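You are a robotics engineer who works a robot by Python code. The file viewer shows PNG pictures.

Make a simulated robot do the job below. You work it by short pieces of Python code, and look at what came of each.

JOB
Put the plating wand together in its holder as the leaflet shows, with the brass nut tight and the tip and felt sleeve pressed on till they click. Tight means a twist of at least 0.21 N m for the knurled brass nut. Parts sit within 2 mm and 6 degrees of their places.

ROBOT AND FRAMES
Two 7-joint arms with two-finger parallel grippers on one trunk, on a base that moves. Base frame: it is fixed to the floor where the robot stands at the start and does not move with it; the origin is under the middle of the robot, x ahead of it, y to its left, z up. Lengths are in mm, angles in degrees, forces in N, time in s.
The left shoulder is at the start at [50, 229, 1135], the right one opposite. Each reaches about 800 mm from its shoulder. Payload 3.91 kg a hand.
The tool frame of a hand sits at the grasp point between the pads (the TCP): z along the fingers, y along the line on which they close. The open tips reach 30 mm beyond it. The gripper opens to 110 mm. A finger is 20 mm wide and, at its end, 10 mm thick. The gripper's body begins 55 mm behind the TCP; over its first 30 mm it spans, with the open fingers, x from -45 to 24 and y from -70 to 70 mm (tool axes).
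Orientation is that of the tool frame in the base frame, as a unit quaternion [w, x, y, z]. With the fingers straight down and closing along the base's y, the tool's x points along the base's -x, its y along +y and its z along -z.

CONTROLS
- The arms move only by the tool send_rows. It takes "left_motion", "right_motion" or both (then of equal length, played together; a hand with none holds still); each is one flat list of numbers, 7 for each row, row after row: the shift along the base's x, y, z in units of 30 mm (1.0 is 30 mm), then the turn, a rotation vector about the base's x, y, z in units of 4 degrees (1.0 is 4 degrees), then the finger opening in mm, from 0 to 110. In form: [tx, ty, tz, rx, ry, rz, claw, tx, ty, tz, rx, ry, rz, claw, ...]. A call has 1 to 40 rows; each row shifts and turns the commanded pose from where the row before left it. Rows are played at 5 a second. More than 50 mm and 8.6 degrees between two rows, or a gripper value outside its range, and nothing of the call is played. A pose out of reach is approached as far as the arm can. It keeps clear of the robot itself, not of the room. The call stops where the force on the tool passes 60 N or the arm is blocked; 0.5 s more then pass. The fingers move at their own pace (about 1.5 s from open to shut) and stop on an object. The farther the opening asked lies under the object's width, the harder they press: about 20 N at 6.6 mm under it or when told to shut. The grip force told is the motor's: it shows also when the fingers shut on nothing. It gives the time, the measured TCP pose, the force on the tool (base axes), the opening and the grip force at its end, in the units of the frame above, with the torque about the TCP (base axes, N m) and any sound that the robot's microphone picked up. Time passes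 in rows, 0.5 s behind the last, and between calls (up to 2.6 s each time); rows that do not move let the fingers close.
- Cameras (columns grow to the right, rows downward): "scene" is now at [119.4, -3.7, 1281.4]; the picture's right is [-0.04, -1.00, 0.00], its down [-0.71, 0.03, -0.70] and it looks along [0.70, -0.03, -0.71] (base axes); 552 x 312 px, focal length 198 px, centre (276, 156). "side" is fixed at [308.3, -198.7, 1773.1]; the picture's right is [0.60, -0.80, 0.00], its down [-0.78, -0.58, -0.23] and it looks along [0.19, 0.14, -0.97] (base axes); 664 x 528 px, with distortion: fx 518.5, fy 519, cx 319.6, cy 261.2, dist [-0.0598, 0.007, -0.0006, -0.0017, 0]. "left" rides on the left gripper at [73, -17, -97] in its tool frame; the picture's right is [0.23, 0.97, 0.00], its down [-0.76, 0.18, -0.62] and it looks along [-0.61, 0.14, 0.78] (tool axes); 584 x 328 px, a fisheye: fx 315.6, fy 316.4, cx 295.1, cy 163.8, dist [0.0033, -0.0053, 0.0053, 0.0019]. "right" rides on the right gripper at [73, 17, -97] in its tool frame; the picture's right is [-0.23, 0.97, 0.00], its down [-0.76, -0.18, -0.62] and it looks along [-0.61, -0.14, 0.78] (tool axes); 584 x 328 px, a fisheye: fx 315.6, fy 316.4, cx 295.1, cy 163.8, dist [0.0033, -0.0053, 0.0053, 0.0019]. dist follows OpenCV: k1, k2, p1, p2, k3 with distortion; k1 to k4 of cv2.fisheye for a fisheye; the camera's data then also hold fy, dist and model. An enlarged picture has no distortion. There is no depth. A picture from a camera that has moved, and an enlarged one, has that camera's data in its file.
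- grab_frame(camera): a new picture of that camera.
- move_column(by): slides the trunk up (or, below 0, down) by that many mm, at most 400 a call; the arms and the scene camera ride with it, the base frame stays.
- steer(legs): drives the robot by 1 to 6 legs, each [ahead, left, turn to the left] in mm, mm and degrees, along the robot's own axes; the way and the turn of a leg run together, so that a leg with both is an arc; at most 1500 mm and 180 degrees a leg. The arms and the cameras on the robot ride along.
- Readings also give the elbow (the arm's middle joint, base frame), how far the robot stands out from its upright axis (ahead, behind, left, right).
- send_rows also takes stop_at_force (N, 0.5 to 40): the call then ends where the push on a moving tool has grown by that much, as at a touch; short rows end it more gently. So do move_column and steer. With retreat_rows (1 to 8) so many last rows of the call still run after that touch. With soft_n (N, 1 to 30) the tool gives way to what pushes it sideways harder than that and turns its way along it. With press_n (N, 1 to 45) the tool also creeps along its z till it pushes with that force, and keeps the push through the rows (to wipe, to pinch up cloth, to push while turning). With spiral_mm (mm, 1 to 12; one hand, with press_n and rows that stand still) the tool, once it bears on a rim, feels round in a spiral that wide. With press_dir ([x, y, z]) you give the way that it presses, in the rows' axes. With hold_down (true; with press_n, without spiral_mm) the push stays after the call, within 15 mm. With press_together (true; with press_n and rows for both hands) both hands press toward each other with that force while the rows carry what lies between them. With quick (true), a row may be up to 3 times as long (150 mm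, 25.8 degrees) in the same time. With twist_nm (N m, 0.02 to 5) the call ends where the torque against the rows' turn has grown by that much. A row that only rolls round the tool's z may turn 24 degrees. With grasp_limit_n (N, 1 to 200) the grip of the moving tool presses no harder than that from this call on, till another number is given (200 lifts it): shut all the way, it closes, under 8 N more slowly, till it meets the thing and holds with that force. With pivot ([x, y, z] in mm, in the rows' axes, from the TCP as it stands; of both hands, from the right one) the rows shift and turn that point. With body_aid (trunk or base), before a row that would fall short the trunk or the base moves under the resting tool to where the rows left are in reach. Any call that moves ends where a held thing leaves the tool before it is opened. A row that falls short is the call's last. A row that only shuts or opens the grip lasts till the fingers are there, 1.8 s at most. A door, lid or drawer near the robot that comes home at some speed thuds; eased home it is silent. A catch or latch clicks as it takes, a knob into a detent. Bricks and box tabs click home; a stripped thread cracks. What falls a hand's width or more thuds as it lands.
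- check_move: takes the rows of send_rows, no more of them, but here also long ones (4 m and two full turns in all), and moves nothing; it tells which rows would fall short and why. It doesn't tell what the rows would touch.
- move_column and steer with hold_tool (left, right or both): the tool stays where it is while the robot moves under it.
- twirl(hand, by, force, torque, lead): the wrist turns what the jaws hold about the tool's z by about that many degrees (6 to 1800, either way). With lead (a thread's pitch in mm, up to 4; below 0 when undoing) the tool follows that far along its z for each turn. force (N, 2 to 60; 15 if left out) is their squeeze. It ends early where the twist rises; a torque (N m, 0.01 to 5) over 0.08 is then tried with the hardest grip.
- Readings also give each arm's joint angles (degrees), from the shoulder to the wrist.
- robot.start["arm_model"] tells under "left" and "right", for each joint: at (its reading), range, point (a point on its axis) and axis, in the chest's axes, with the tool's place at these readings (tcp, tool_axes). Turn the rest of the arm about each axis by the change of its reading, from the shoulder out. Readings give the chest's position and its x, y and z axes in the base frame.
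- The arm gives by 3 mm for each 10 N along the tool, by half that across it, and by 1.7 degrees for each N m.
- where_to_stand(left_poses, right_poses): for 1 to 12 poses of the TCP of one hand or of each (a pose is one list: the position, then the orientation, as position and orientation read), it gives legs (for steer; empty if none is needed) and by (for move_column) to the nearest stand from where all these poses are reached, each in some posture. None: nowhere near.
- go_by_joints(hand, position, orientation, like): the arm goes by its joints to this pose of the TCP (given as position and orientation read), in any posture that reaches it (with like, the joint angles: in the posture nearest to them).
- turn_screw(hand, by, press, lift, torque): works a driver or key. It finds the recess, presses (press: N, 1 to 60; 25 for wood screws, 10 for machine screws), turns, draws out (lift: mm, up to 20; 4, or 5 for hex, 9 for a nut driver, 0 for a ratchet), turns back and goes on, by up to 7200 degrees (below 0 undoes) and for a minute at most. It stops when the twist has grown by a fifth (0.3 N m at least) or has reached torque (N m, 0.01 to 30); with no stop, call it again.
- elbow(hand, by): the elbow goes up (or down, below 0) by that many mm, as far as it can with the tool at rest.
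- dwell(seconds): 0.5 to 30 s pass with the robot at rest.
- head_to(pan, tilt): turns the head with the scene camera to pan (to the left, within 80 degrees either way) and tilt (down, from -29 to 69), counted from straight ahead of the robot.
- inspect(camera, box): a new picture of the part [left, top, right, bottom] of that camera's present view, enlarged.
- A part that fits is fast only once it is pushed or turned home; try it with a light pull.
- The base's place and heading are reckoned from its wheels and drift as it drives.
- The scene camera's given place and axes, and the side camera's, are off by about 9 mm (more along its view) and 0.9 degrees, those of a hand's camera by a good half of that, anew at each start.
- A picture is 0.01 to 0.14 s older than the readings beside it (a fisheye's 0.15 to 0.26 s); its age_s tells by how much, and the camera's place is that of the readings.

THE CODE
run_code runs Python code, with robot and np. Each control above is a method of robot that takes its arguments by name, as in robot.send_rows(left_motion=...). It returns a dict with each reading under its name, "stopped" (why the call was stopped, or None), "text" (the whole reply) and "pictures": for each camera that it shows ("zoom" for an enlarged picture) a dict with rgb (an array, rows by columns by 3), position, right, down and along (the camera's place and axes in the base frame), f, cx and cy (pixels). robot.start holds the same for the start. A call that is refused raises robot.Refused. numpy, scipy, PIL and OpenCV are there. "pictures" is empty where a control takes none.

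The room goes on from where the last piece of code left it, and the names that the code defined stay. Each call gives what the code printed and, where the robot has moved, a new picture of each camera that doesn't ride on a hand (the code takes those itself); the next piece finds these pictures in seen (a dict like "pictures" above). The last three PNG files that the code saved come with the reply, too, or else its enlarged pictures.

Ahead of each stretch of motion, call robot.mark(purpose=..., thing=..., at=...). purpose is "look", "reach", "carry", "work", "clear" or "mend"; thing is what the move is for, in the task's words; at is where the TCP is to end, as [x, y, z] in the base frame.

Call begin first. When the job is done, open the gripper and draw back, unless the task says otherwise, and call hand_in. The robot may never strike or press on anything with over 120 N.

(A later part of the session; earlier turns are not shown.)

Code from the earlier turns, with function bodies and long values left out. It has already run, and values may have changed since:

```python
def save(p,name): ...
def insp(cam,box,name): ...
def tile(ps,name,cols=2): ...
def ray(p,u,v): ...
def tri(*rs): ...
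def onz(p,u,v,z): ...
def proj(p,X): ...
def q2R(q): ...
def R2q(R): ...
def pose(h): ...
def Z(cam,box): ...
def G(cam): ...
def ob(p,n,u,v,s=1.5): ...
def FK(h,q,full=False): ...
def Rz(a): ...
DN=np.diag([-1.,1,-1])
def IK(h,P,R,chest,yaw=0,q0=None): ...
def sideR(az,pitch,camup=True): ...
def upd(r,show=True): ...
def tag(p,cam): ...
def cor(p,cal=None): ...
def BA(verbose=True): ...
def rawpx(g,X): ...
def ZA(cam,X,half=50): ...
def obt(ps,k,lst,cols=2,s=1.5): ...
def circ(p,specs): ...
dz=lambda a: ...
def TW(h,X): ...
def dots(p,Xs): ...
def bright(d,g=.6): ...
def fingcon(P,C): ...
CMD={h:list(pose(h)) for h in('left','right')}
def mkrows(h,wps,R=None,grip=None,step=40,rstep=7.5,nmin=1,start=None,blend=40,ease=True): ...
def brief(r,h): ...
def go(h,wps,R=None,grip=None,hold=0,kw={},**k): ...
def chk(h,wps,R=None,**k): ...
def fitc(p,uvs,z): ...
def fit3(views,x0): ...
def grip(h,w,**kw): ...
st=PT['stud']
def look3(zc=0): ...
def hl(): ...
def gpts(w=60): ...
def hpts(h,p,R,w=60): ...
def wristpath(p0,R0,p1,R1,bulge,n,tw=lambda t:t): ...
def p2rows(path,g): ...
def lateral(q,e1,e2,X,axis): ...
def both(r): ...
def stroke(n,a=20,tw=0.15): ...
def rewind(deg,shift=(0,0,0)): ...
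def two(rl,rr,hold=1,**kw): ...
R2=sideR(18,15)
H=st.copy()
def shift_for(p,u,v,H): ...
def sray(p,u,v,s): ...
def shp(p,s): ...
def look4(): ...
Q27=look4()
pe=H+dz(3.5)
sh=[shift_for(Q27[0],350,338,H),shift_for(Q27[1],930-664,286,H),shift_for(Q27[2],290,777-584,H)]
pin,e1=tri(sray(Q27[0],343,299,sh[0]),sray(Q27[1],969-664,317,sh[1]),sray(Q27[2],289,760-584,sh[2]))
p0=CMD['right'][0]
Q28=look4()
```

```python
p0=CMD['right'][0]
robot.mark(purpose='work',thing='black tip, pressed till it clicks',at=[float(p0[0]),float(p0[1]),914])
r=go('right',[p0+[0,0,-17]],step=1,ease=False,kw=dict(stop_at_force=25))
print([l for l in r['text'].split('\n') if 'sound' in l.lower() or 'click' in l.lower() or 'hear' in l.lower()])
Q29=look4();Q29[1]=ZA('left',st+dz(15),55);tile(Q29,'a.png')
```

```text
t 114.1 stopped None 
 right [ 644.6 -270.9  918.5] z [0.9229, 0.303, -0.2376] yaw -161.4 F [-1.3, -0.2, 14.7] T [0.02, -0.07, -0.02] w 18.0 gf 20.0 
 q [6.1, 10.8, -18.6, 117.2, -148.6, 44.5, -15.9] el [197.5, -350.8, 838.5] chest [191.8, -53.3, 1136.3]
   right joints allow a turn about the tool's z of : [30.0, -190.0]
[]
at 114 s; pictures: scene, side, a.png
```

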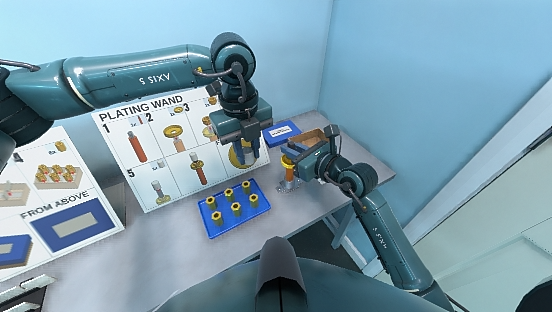

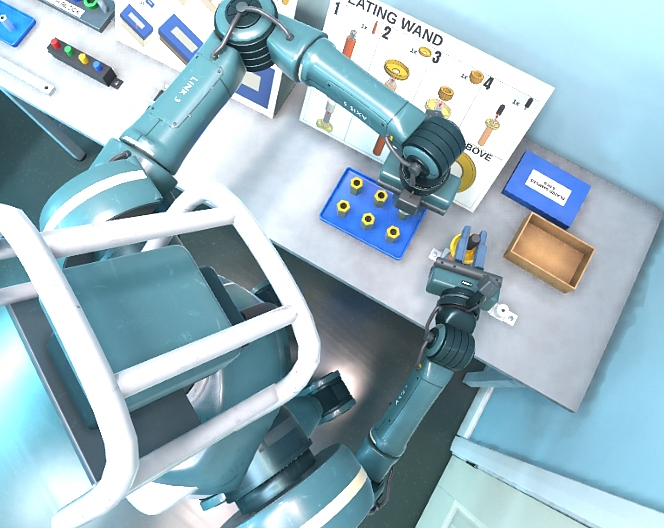

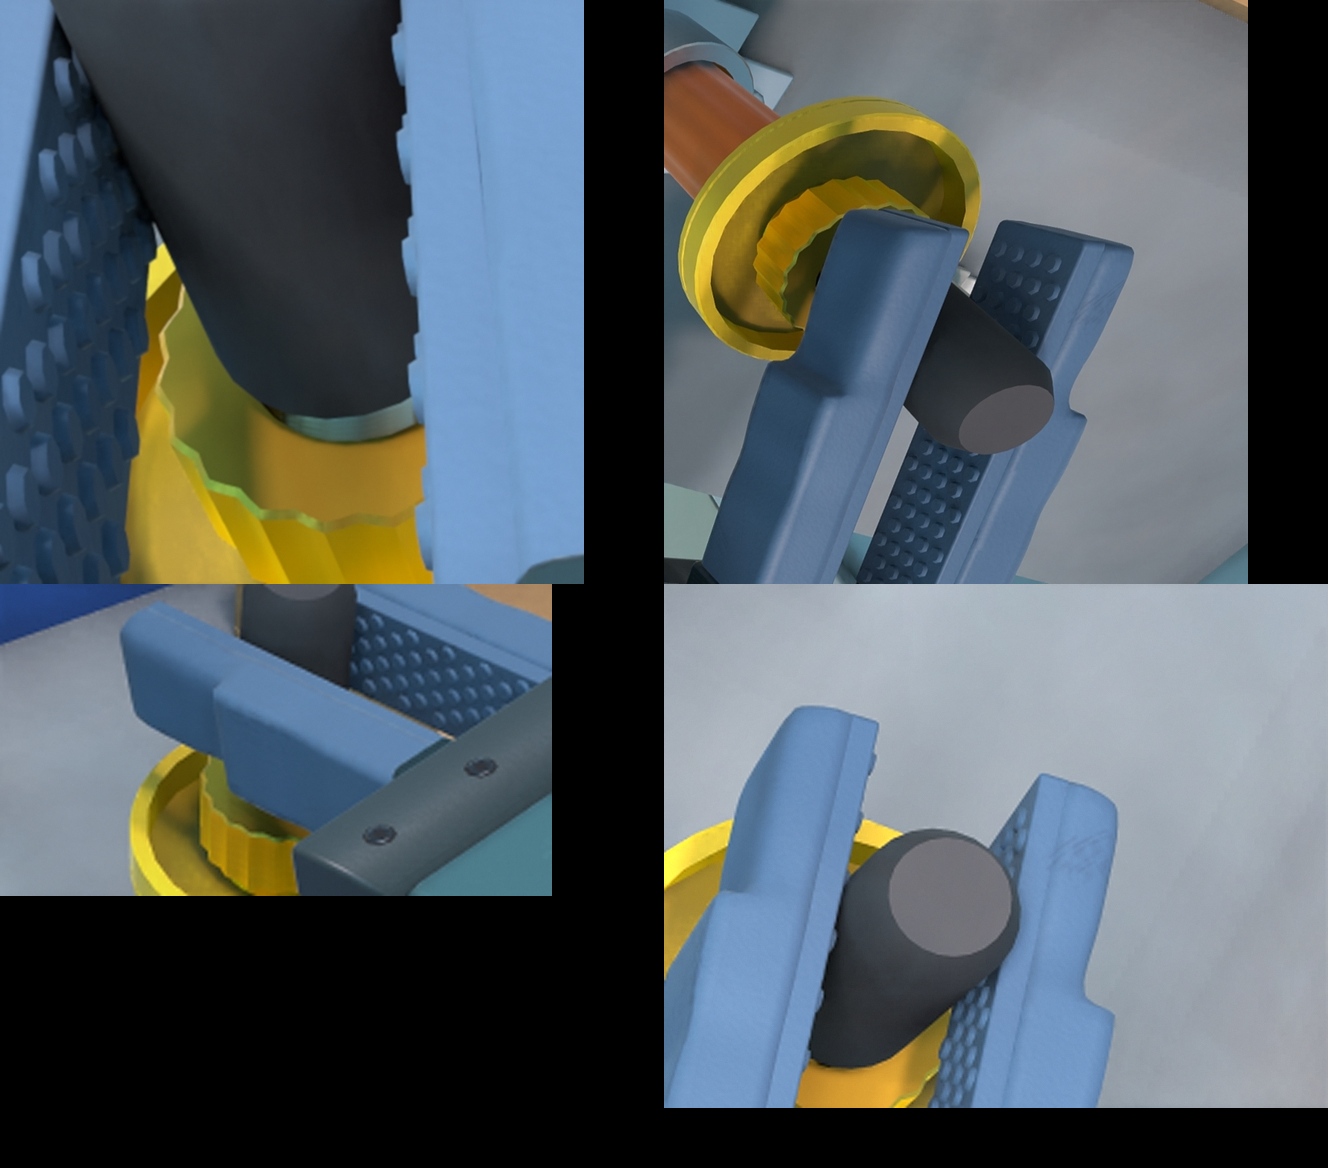

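```python
p0=CMD['right'][0]
r=go('right',[p0+[-.3,-.3,-10]],step=1,ease=False,kw=dict(stop_at_force=13))
def snd(r): print([l for l in r['text'].split('\n') if 'sound' in l.lower() or 'click' in l.lower() or 'hear' in l.lower()])
snd(r)
Q30=look4();Q30[1]=ZA('left',st+dz(15),55);Q30[2]=ZA('right',st+dz(25),80);tile(Q30,'a.png')
```

```text
t 116.5 stopped None 
 right [ 644.1 -272.8  914.2] z [0.9246, 0.3018, -0.2325] yaw -160.9 F [-0.3, -0.8, 20.5] T [0.02, -0.03, -0.02] w 18.0 gf 20.1 
 q [5.5, 11.1, -18.7, 116.6, -148.0, 42.7, -16.7] el [193.0, -349.4, 834.1] chest [191.4, -53.0, 1136.3]
   right joints allow a turn about the tool's z of : [30.0, -190.0]
   heard : snap
['heard: snap']
at 117 s; pictures: scene, side, a.png
```

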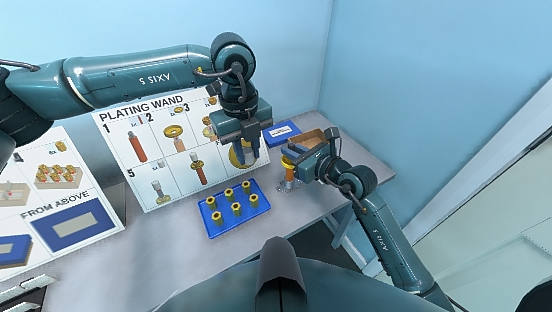

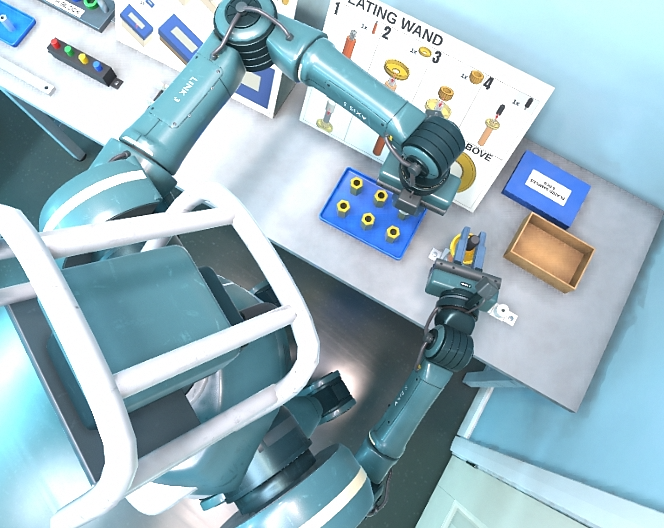

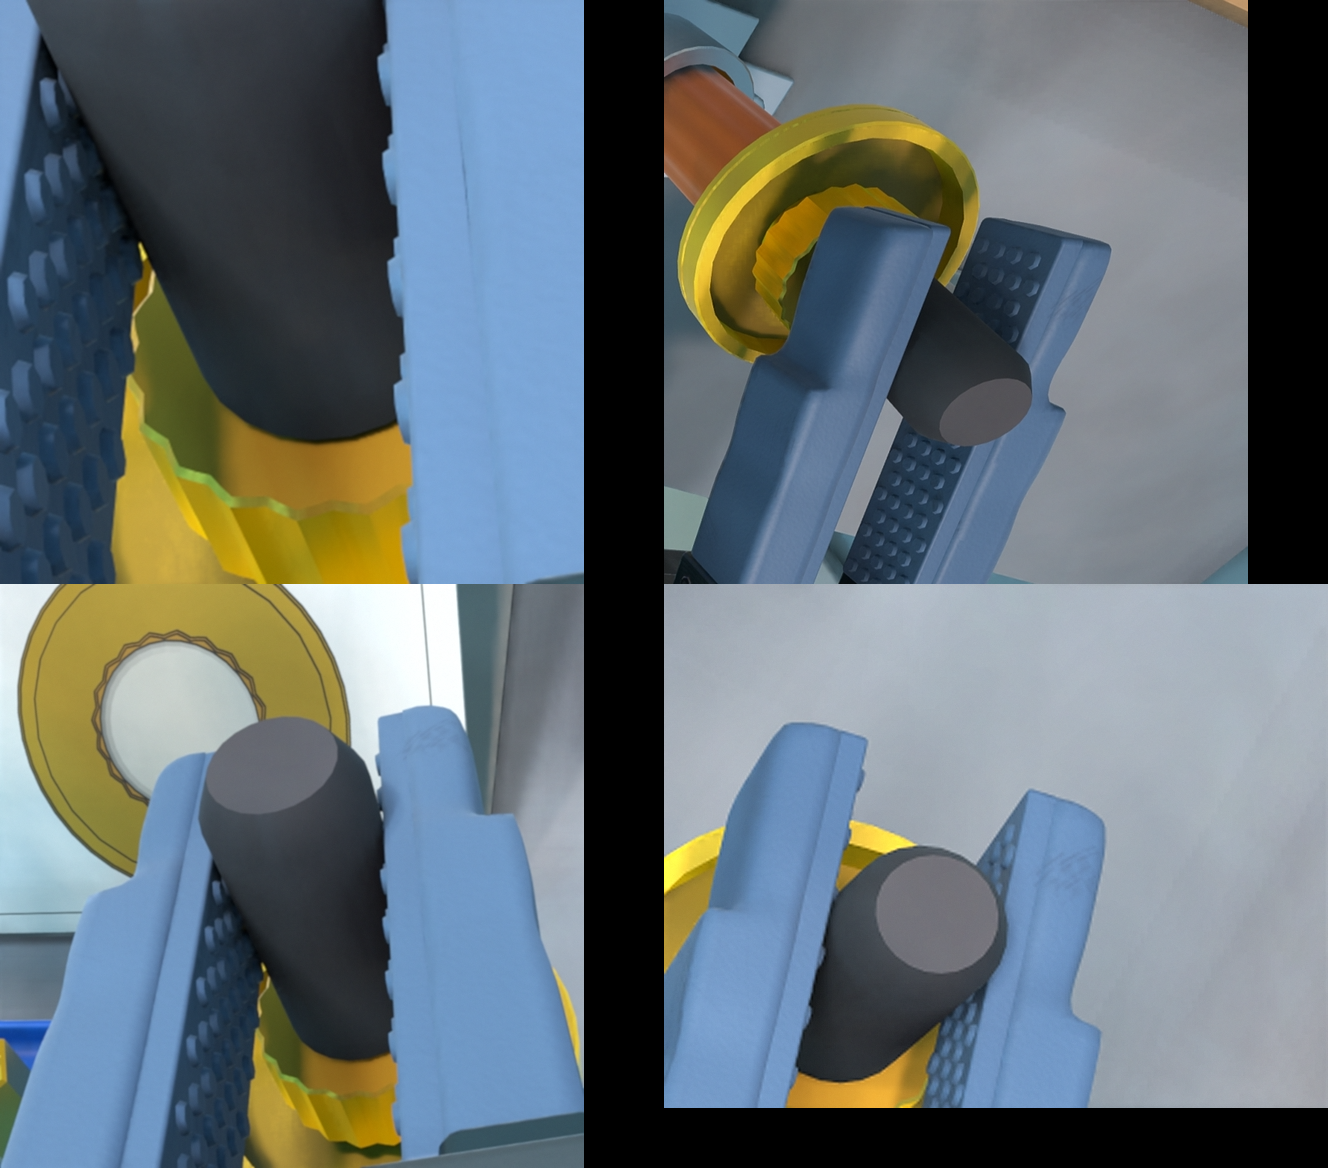

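```python
p0=CMD['right'][0];print(p0)
robot.mark(purpose='work',thing='black tip, light pull check',at=[float(p0[0]),float(p0[1]),918])
r=go('right',[p0+[0,0,19]],step=4,hold=2)
Q31=[ZA('right',st+dz(8),25),ZA('left',st+dz(15),55)];tile(Q31,'a.png')
```

```text
[ 643.5 -272.7  899.3]
t 118.4 stopped None 
 right [ 644.4 -272.7  918.2] z [0.918, 0.3022, -0.2568] yaw -162.1 F [1.1, 0.3, -3.6] T [-0.01, 0.03, -0.02] w 18.0 gf 19.8 
 q [6.5, 10.6, -18.4, 117.6, -149.1, 46.4, -15.2] el [203.6, -351.9, 835.8] chest [193.9, -53.8, 1137.8]
   left_mean force : [-0.51, 0.13, 0.22]
   right_mean force : [0.18, 0.22, -2.59]
   right joints allow a turn about the tool's z of : [30.0, -190.0]
at 118 s; pictures: scene, side, a.png
```

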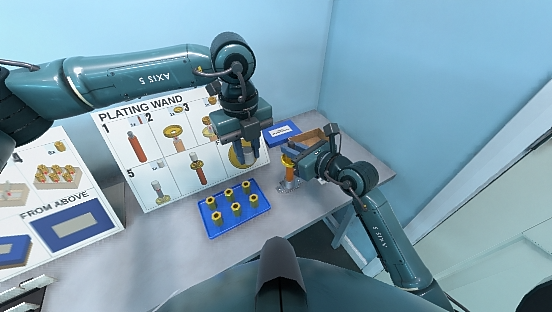

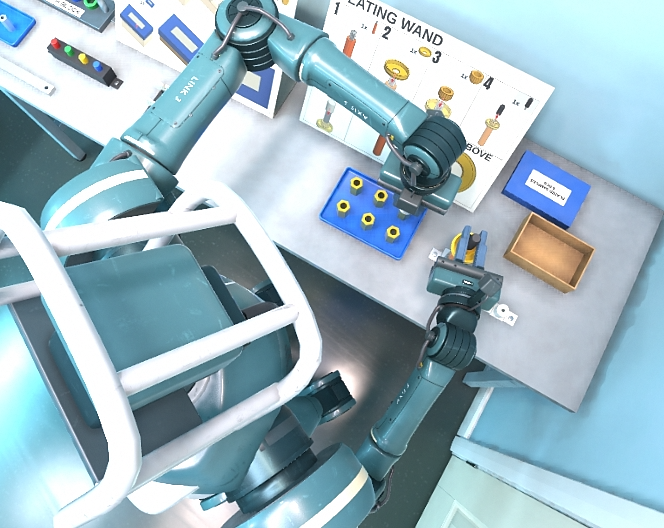

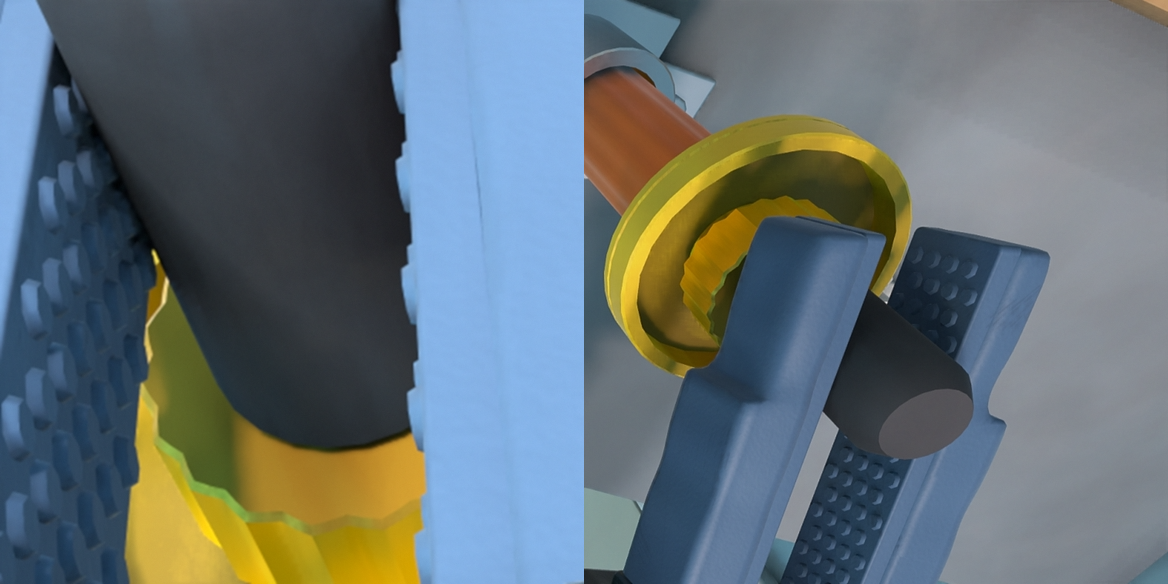

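```python
p0=CMD['right'][0]
r=go('right',[p0+[0,0,-5.5]],step=2.5)
back=CMD['right'][0]-R2[:,2]*60;park=np.array([525,-350,950.]);R3=sideR(28,12)
robot.mark(purpose='clear',thing='black tip',at=[float(v) for v in park])
grip('right',40)
rr=mkrows('right',[back,park],R3,step=22)
RLf=Rz(153)@DN
slo=Rz(153-240)@np.array([-1.2,-1.0,0]);hv=np.array([651.9,-270.0,984.])-slo
rl=[0,0,0,0,0,0,0]*3+mkrows('left',[hv+[-8,30,6],hv],RLf,step=22)
robot.mark(purpose='carry',thing='felt sleeve onto the tip',at=[float(hv[0]),float(hv[1]),945])
r=two(rl,rr,hold=2);CMD['right']=[park,R3];CMD['left']=[hv,RLf]
tt=st+dz(44)
def look5(): return [ZA('left',tt+dz(10),75),ZA('scene',tt+dz(15),22),ZA('right',tt+dz(15),50),ZA('side',tt+dz(15),22)]
Q32=look5();tile(Q32,'a.png')
```

```text
t 119.3 stopped None 
 right [ 644.6 -272.2  914.2] z [0.918, 0.3022, -0.2568] yaw -162.1 F [-0.9, -0.1, -1.4] T [-0.03, 0.01, -0.02] w 18.0 gf 20.0 
 q [6.0, 10.7, -18.6, 117.0, -148.8, 45.3, -15.7] el [201.2, -351.6, 835.3] chest [193.9, -53.8, 1137.8]
   right joints allow a turn about the tool's z of : [30.0, -190.0]
t 120.1 stopped None 
 right [ 644.6 -272.2  914.4] z [0.9191, 0.3009, -0.2543] yaw -161.7 F [0.1, -0.8, 0.1] T [0.02, -0.02, 0.03] w 39.9 gf 0.0 
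 q [6.1, 10.7, -18.6, 117.0, -148.8, 45.3, -15.7] el [201.2, -351.6, 835.3] chest [193.8, -53.7, 1137.8]
   left_mean force : [-0.27, 0.11, 0.02]
   right_mean force : [0.36, -0.25, -0.31]
   right joints allow a turn about the tool's z of : [30.0, -190.0]
every row is in reach
t 122.9 stopped None 
 left [ 651.6 -271.7  985.3] z [-0.0049, 0.0053, -1.0] yaw 152.8 F [0.5, 0.0, 0.1] T [-0.04, 0.03, 0.01] w 26.1 gf 20.1 
 q [93.9, -1.1, -88.7, 63.6, -86.9, 93.1, 56.6] el [599.3, 21.7, 1156.9] chest [193.8, -53.7, 1137.8]
   left_mean force : [0.13, -0.42, -0.31]
   right_mean force : [0.05, 0.19, 0.32]
   left joints allow a turn about the tool's z of : [220.0, -110.0]
   right joints allow a turn about the tool's z of : [220.0, -210.0]
t 122.9 stopped None 
 right [ 526.3 -349.3  951.5] z [0.8611, 0.4626, -0.2111] yaw -152.4 F [0.3, -0.2, -0.4] T [-0.03, -0.03, -0.02] w 39.9 gf 0.1 
 q [-11.2, 40.1, -0.6, 131.5, -105.5, 37.6, -30.8] el [75.8, -466.5, 902.4] chest [193.8, -53.7, 1137.8]
   left_mean force : [0.13, -0.42, -0.31]
   right_mean force : [0.05, 0.19, 0.32]
   left joints allow a turn about the tool's z of : [220.0, -110.0]
   right joints allow a turn about the tool's z of : [220.0, -210.0]
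at 123 s; pictures: scene, side, a.png
```

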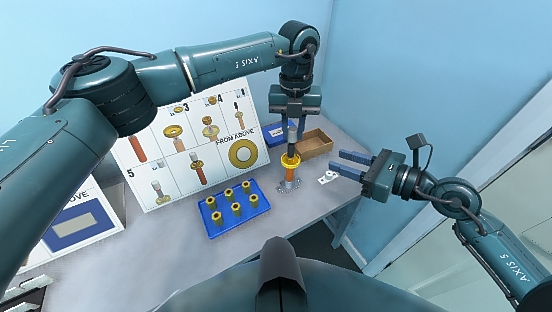

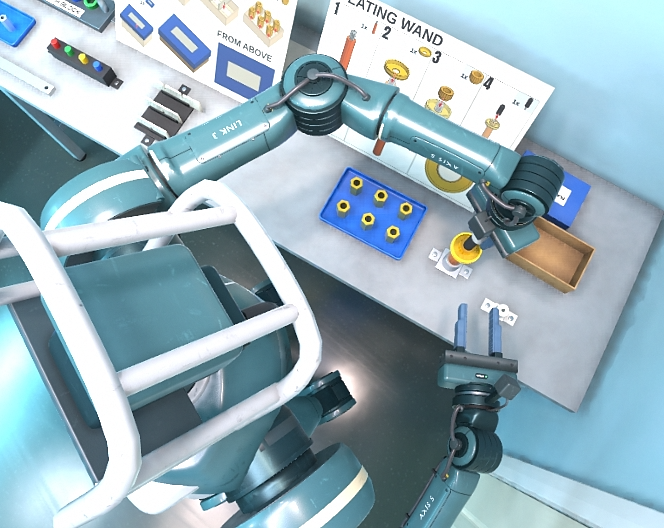

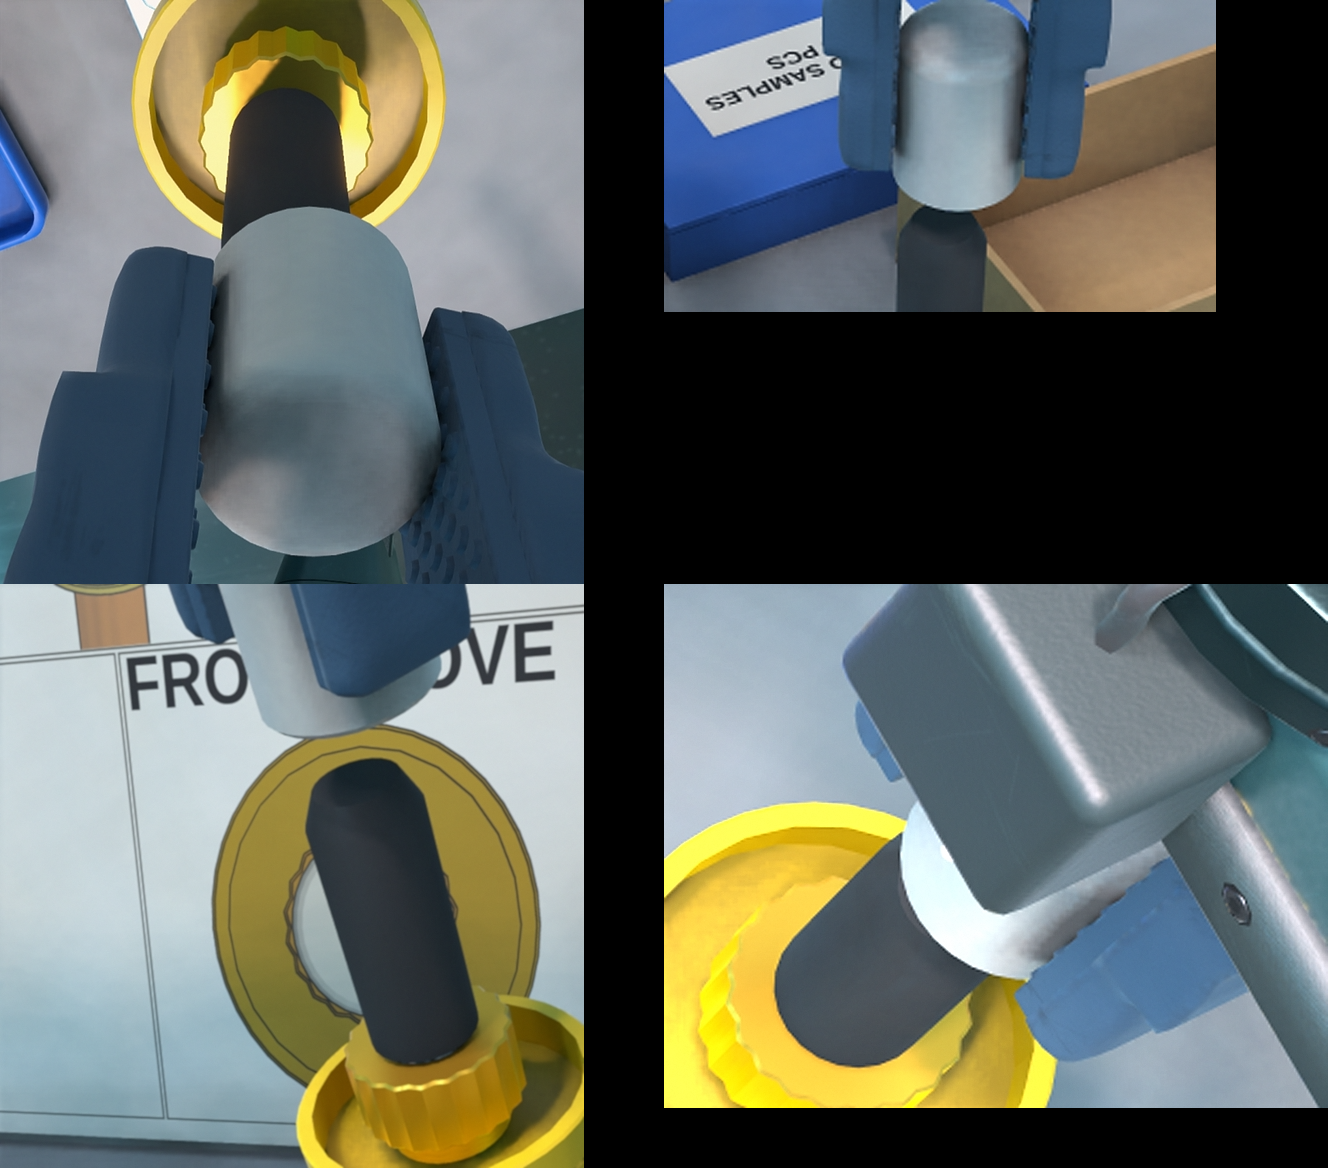

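```python
def latoff(p,eA,eB,X):
    q=cor(p);o=q['position'];D=np.linalg.norm((X-o)[:2])
    az=lambda e:np.mean(np.unwrap([np.arctan2(*ray(q,*uv)[1][[1,0]]) for uv in e]))
    a,b=az(eA),az(eB);da=(a-b+np.pi)%(2*np.pi)-np.pi
    return np.array([-np.sin(b),np.cos(b)]),D*da
def solve(L):
    A=np.array([l[0] for l in L]);b=np.array([l[1] for l in L]);x=np.linalg.lstsq(A,b,rcond=None)[0];print(L,'\noffset',x,'res',A@x-b);return x
pl=pose('left')[0]
cb,e=fitc(Q32[0],[(222,248),(245,224),(280,210),(315,207),(355,215),(388,237),(406,268)],pl[2]-38.5);print(cb,e)
ct,e=fitc(Q32[0],[(231,135),(240,108),(260,92),(287,87),(315,94),(334,110),(342,135)],st[2]);print(ct,e,cb-ct)
cuv=proj(cor(Q32[0]),[cb[0],cb[1],pl[2]-38.5])
L=[latoff(Q32[0],[cuv],[(224,205),(349,205)],tt),
latoff(Q32[1],[(893-664,165),(1022-664,170)],[(898-664,240),(986-664,243)],tt),
latoff(Q32[2],[(262,718-584),(439,672-584)],[(307,828-584),(427,803-584)],tt)]
off=solve(L)
```

```text
[ 653.34 -272.09   26.75] 0.16
[ 652.43 -269.53   18.92] 0.17 [ 0.91 -2.56  7.82]
[(array([-0.21, -0.98]), np.float64(2.5403115530044116)), (array([0.46, 0.89]), np.float64(-2.4394983856387515)), (array([-0.58,  0.82]), np.float64(-2.417846030095511))] 
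offset [ 0.23 -2.76] res [0.11 0.09 0.03]
at 123 s; pictures: none, as the robot has not moved
```

```python
p0=CMD['left'][0];xy=p0[:2]+[-.4,2.5]
r=go('left',[[*xy,979],[*xy,941]],step=2.5,blend=2,ease=False,kw=dict(stop_at_force=4));snd(r)
def look5(): return [ZA('left',tt-dz(10),75),ZA('scene',tt-dz(10),24),ZA('right',tt-dz(10),55),ZA('side',tt-dz(10),24)]
Q33=look5();tile(Q33,'a.png')
```

```text
t 126.9 stopped None 
 left [ 651.2 -269.4  941.2] z [-0.003, 0.0048, -1.0] yaw 152.9 F [0.2, 0.1, 0.2] T [-0.02, 0.0, 0.0] w 26.1 gf 19.9 
 q [90.0, -0.3, -91.2, 65.1, -89.5, 89.2, 57.2] el [600.5, 24.8, 1136.6] chest [193.7, -53.7, 1137.8]
   left joints allow a turn about the tool's z of : [220.0, -110.0]
[]
at 127 s; pictures: scene, side, a.png
```

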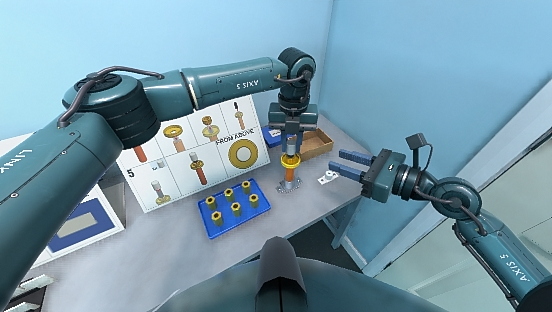

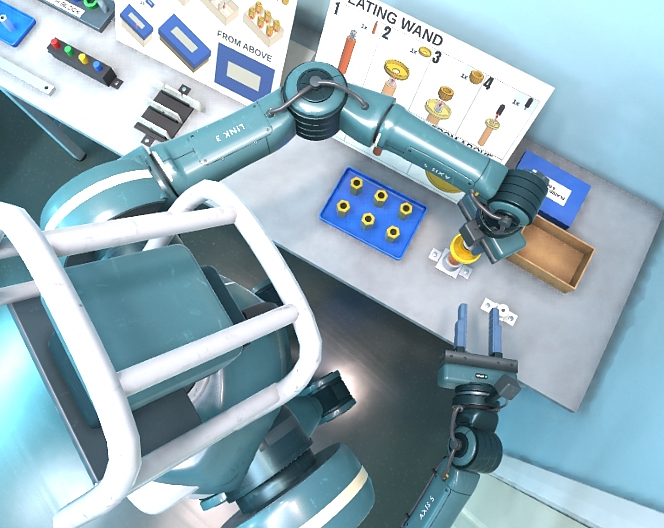

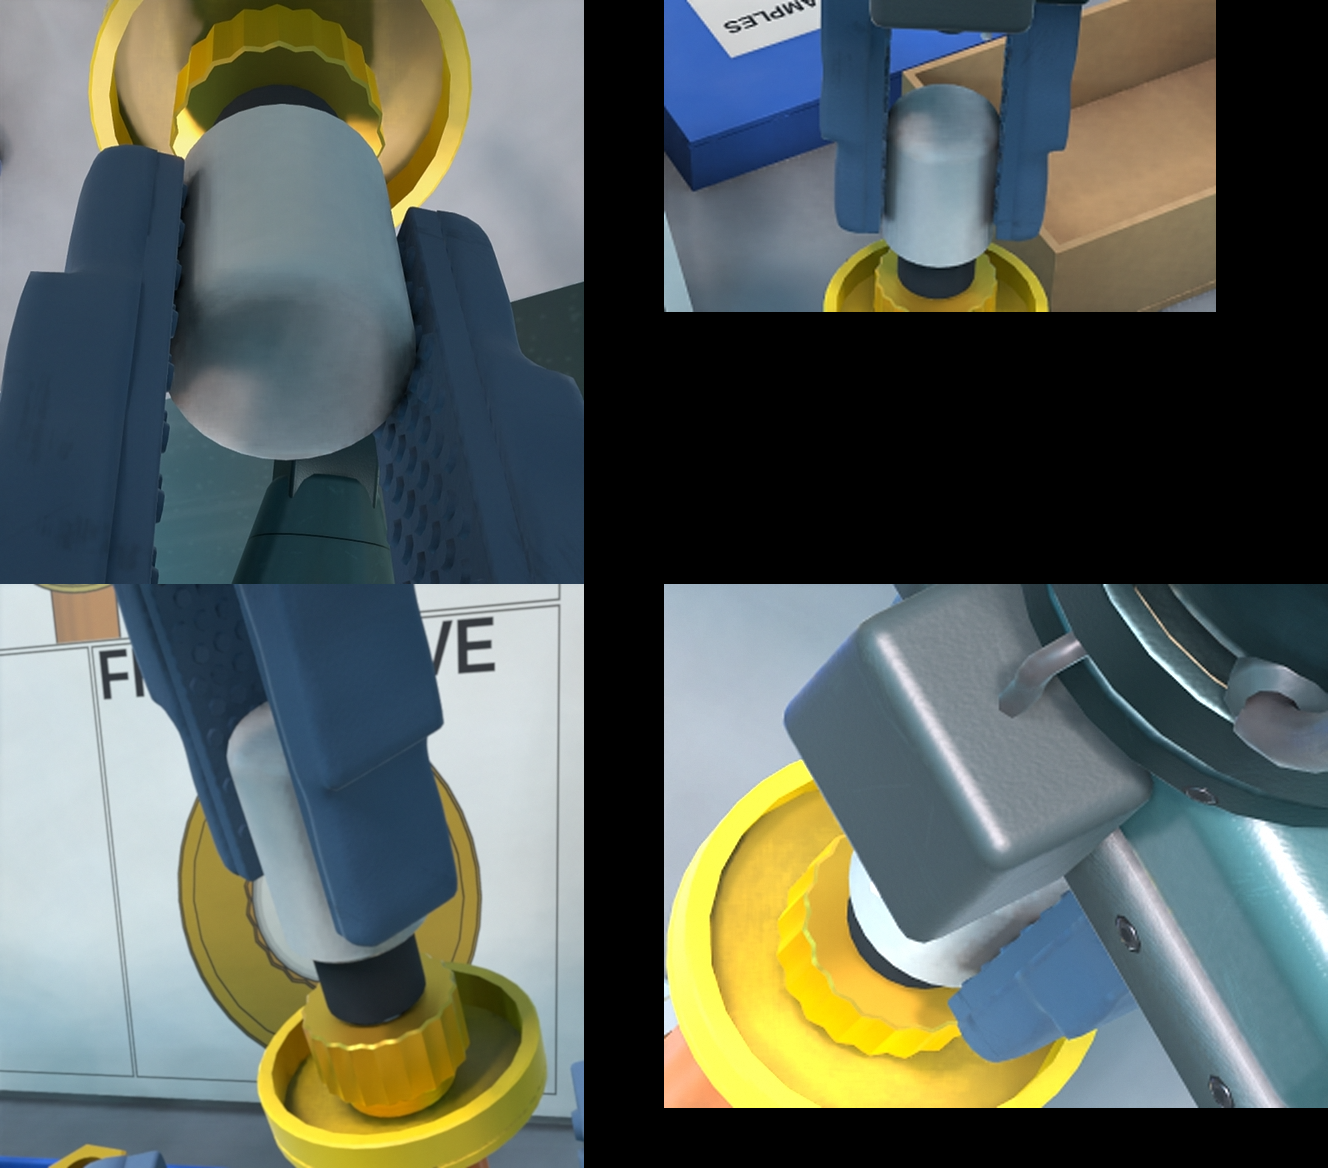

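```python
p0=CMD['left'][0]
robot.mark(purpose='work',thing='felt sleeve, pressed till it clicks',at=[float(p0[0]),float(p0[1]),938])
r=go('left',[p0+[0,0,-13]],step=1,ease=False,kw=dict(stop_at_force=22));snd(r)
Q34=look5();tile(Q34,'a.png')
```

```text
t 129.8 stopped None 
 left [ 650.7 -270.   939.1] z [0.0, -0.0, -1.0] yaw 152.8 F [-1.5, 0.6, 19.9] T [0.08, 0.06, -0.04] w 26.1 gf 19.7 
 q [89.7, -0.4, -91.3, 64.7, -89.7, 88.8, 56.9] el [601.4, 23.4, 1133.8] chest [193.2, -53.4, 1137.5]
   left joints allow a turn about the tool's z of : [220.0, -110.0]
   heard : snap
['heard: snap']
at 130 s; pictures: scene, side, a.png
```

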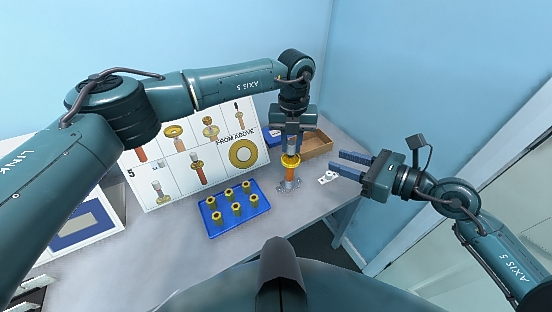

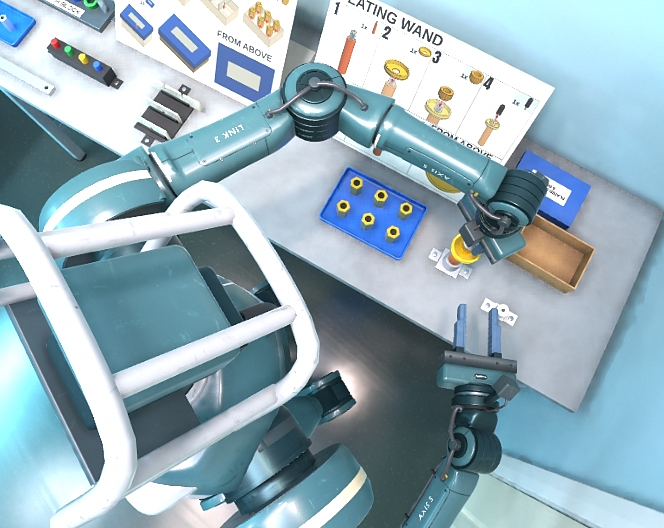

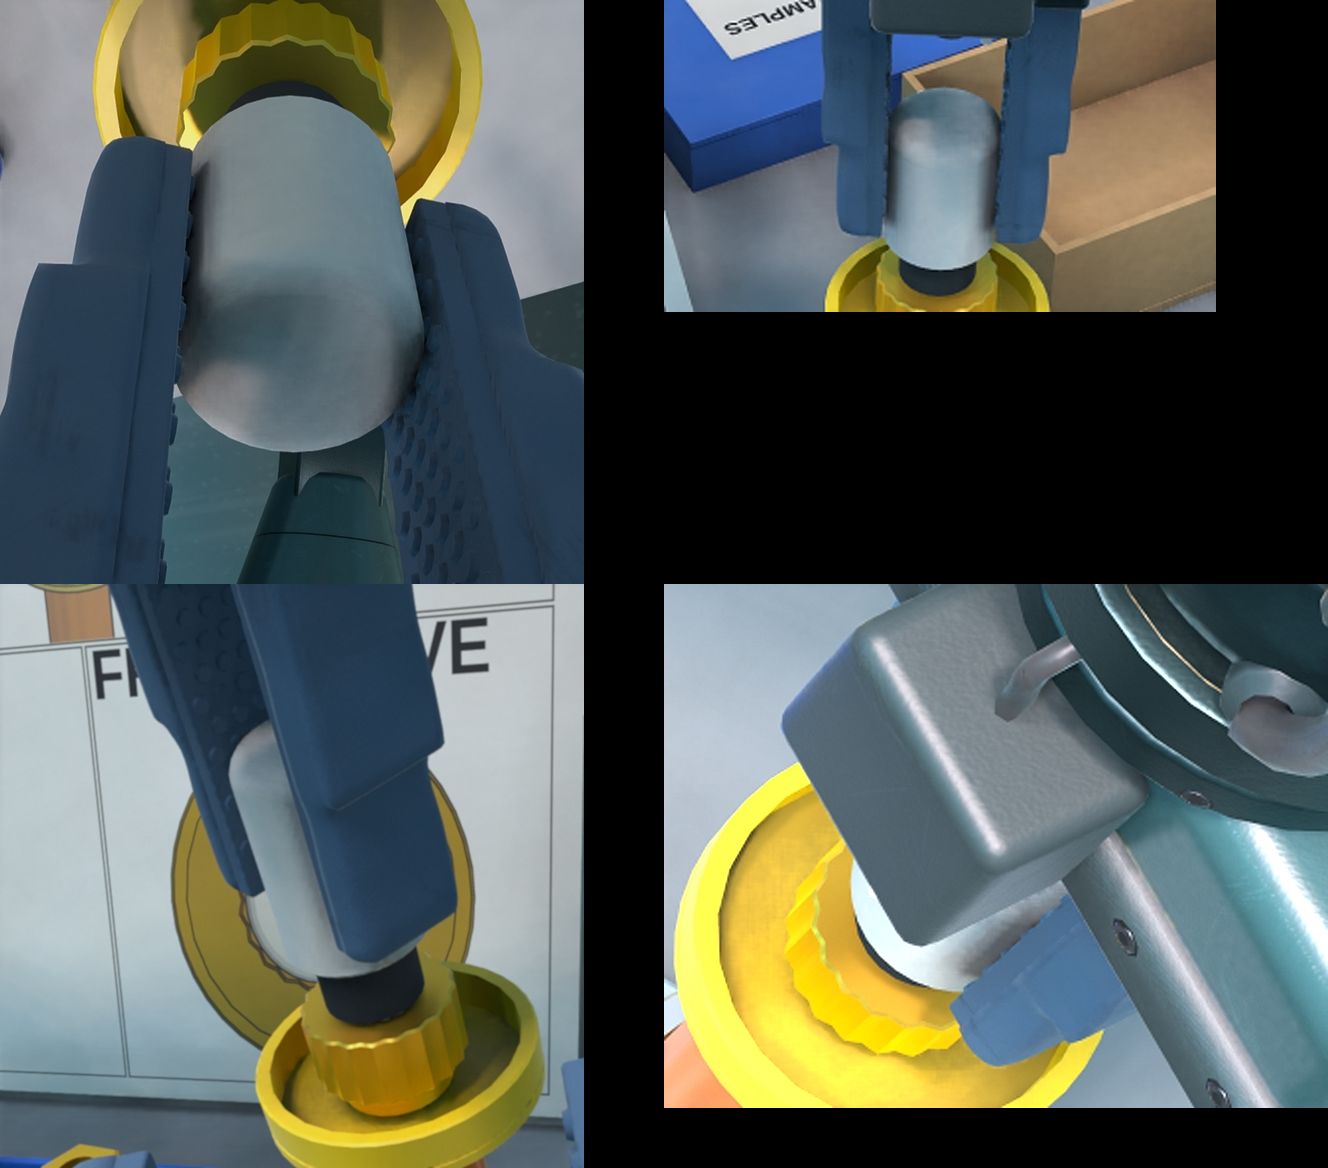

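```python
p0=CMD['left'][0]
robot.mark(purpose='work',thing='felt sleeve, light pull check',at=[float(p0[0]),float(p0[1]),944])
r=go('left',[p0+[0,0,16]],step=4,hold=2);snd(r)
Q35=look5();tile(Q35,'a.png')
```

```text
t 131.5 stopped None 
 left [ 652.7 -270.   944.7] z [-0.0029, 0.0048, -1.0] yaw 152.8 F [-0.1, 0.1, -2.2] T [0.01, 0.04, 0.0] w 26.1 gf 20.0 
 q [90.2, -0.3, -91.1, 65.1, -89.3, 89.4, 57.2] el [602.9, 24.7, 1136.2] chest [193.8, -52.4, 1137.4]
   left_mean force : [-0.23, 0.41, -2.51]
   right_mean force : [-0.21, -0.43, -0.35]
   left joints allow a turn about the tool's z of : [220.0, -110.0]
[]
at 132 s; pictures: scene, side, a.png
```

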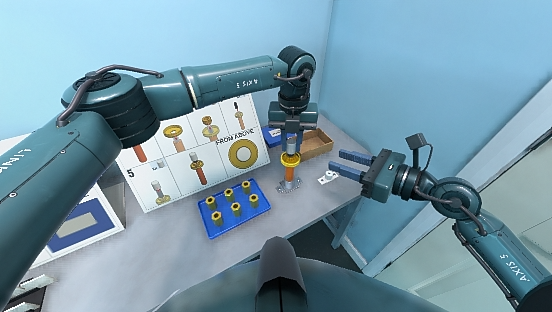

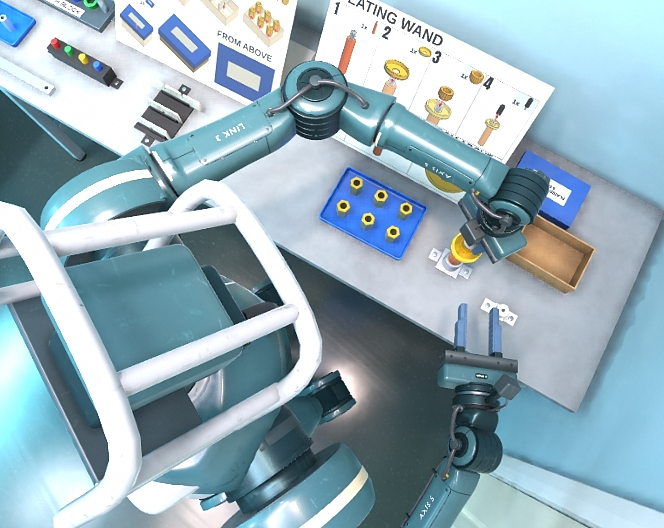

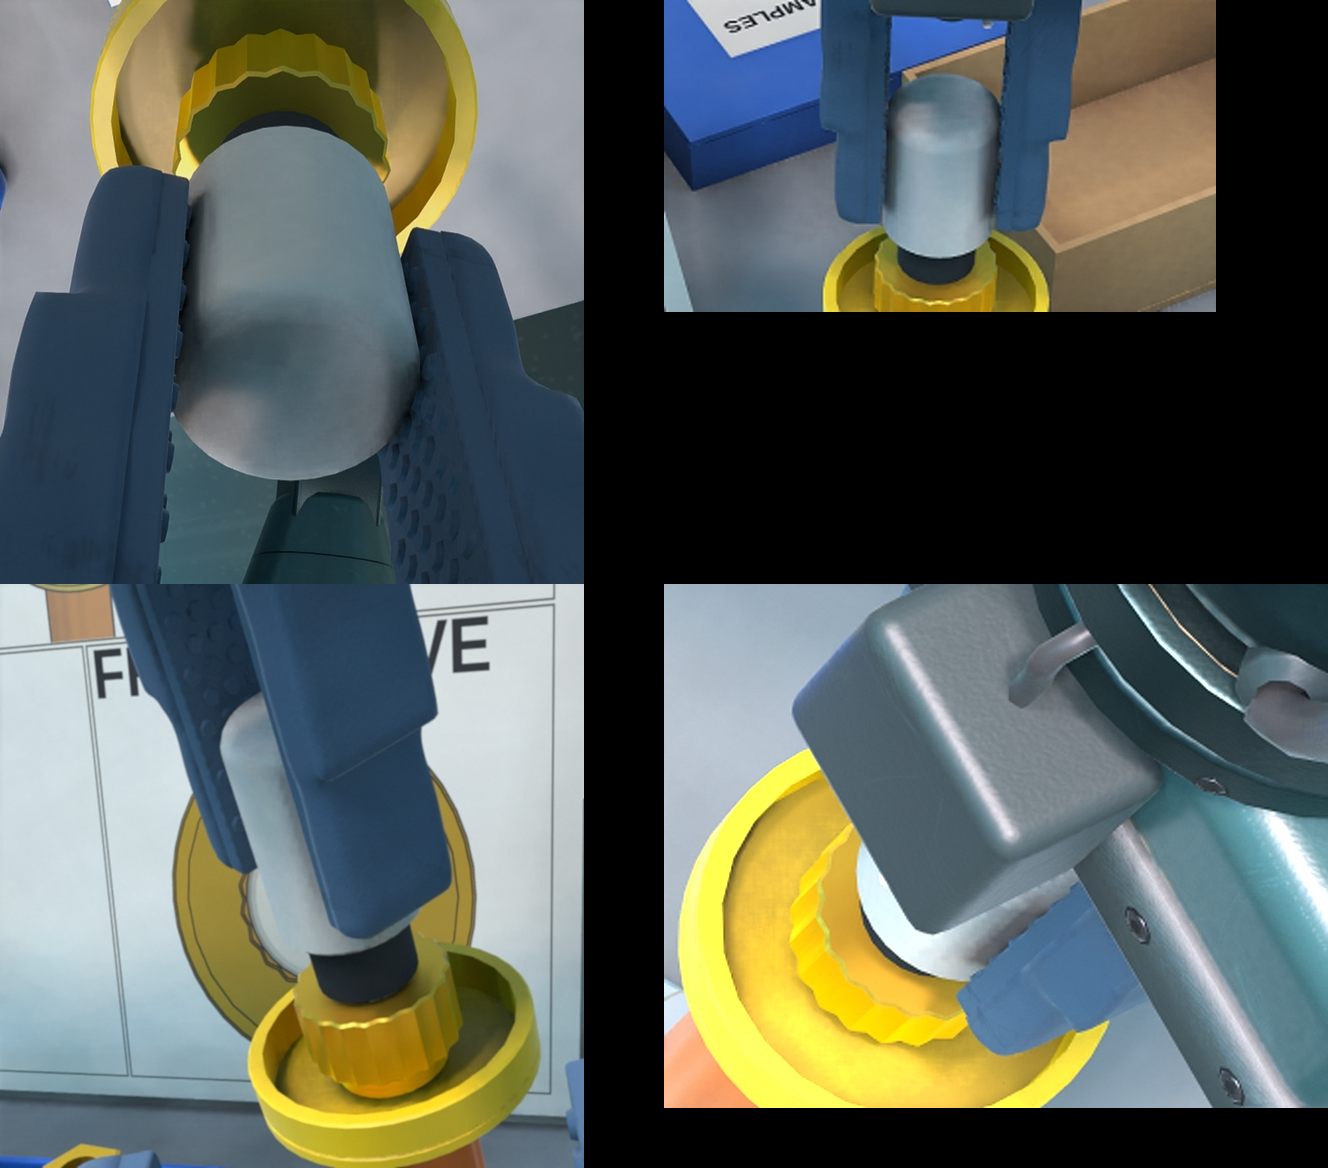

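```python
p0=CMD['left'][0]
r=go('left',[p0+[0,0,-6.5]],step=2.5)
end=np.array([610,-130,1060.])
robot.mark(purpose='clear',thing='finished plating wand',at=[float(v) for v in end])
grip('left',50)
r=go('left',[[p0[0],p0[1],1030],end],grip=80,blend=40,step=30,hold=1);snd(r)
Q36=[ZA('scene',st-dz(40),50),ZA('right',st-dz(30),100),ZA('side',st-dz(30),40),ZA('right',tt-dz(30),55)]
tile(Q36,'a.png')
```

```text
t 132.5 stopped None 
 left [ 651.3 -270.   939.9] z [-0.0029, 0.0048, -1.0] yaw 152.8 F [0.0, 1.1, 4.0] T [0.05, 0.05, -0.01] w 26.1 gf 20.0 
 q [89.8, -0.3, -91.3, 64.9, -89.6, 89.0, 57.1] el [599.2, 28.5, 1135.1] chest [193.4, -52.2, 1137.6]
   left joints allow a turn about the tool's z of : [220.0, -110.0]
t 133.5 stopped None 
 left [ 650.3 -269.5  938.1] z [-0.0029, 0.0048, -1.0] yaw 152.8 F [0.5, -0.4, -0.5] T [0.02, 0.0, -0.04] w 49.7 gf 0.0 
 q [89.7, -0.3, -91.4, 65.0, -89.7, 88.8, 57.2] el [604.8, 26.1, 1137.5] chest [193.7, -52.4, 1137.4]
   left_mean force : [-0.15, 0.52, 1.83]
   right_mean force : [0.16, -0.06, -0.07]
   left joints allow a turn about the tool's z of : [220.0, -110.0]
t 136.0 stopped None 
 left [ 607.9 -131.7 1060.4] z [-0.0015, 0.0024, -1.0] yaw 152.8 F [-0.1, 0.3, 0.1] T [0.0, 0.0, -0.01] w 79.9 gf 0.1 
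 q [100.2, 25.3, -81.8, 100.9, -78.3, 100.7, 69.2] el [620.0, 161.4, 1192.1] chest [193.7, -52.5, 1137.4]
   left joints allow a turn about the tool's z of : [240.0, -140.0]
[]
at 136 s; pictures: scene, side, a.png
```

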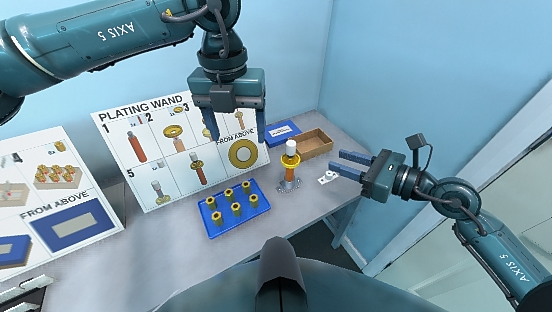

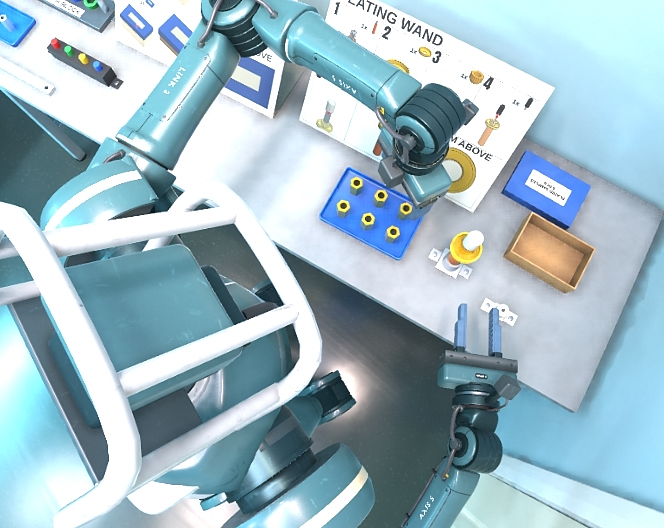

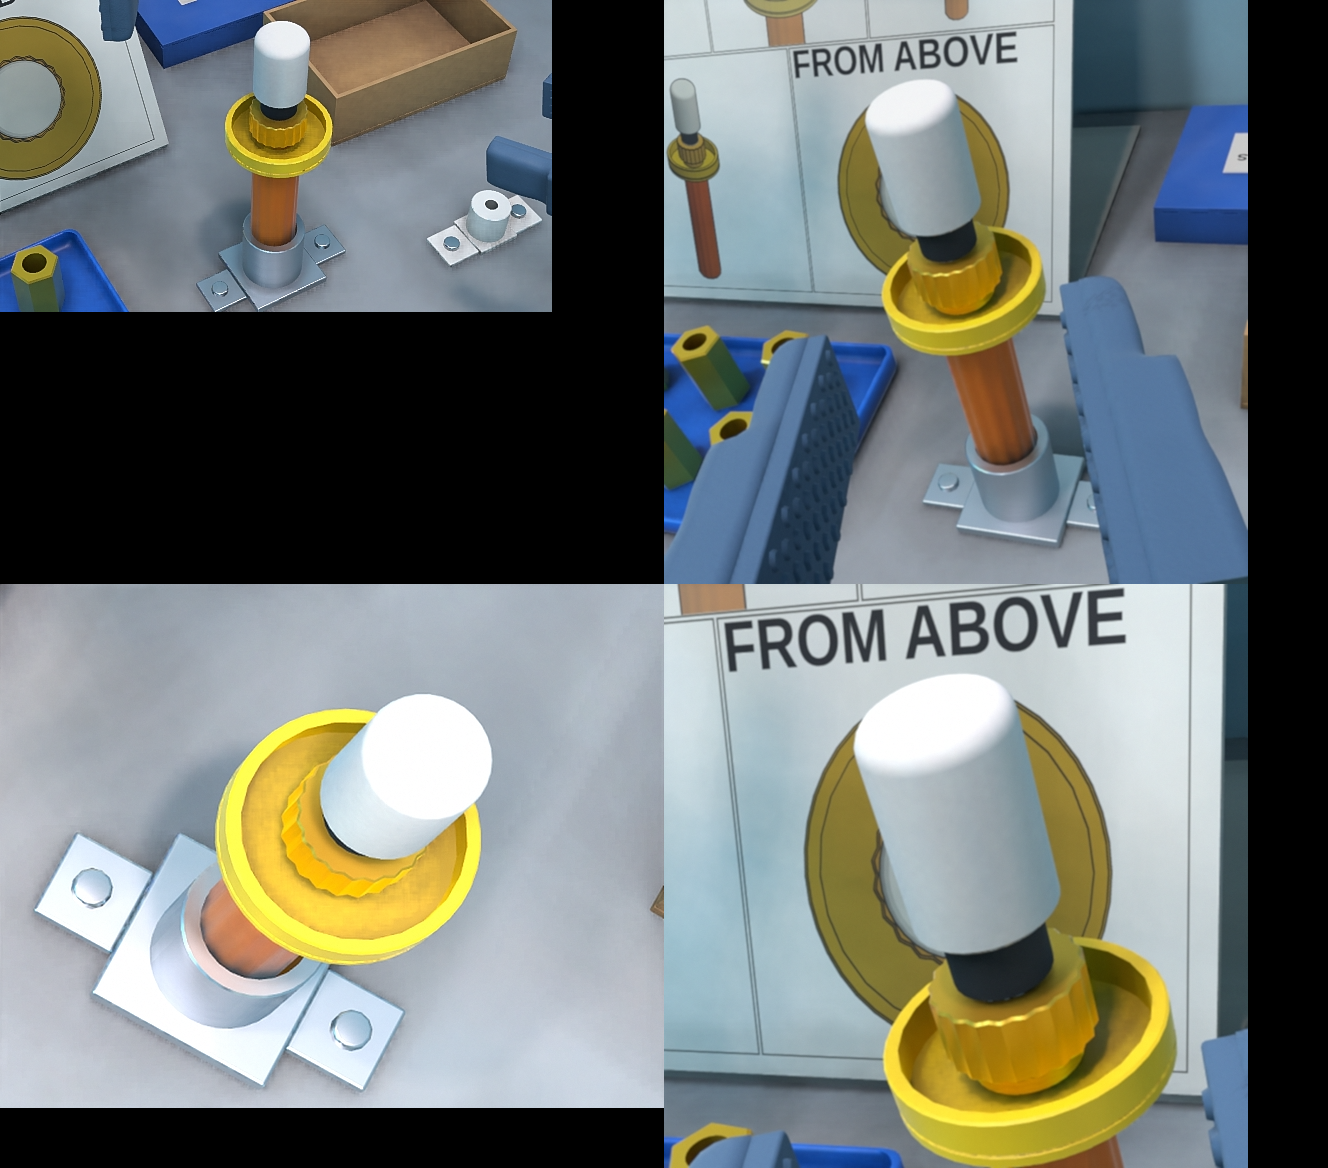

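Request:
hand_in()

```text
Handed in.
```

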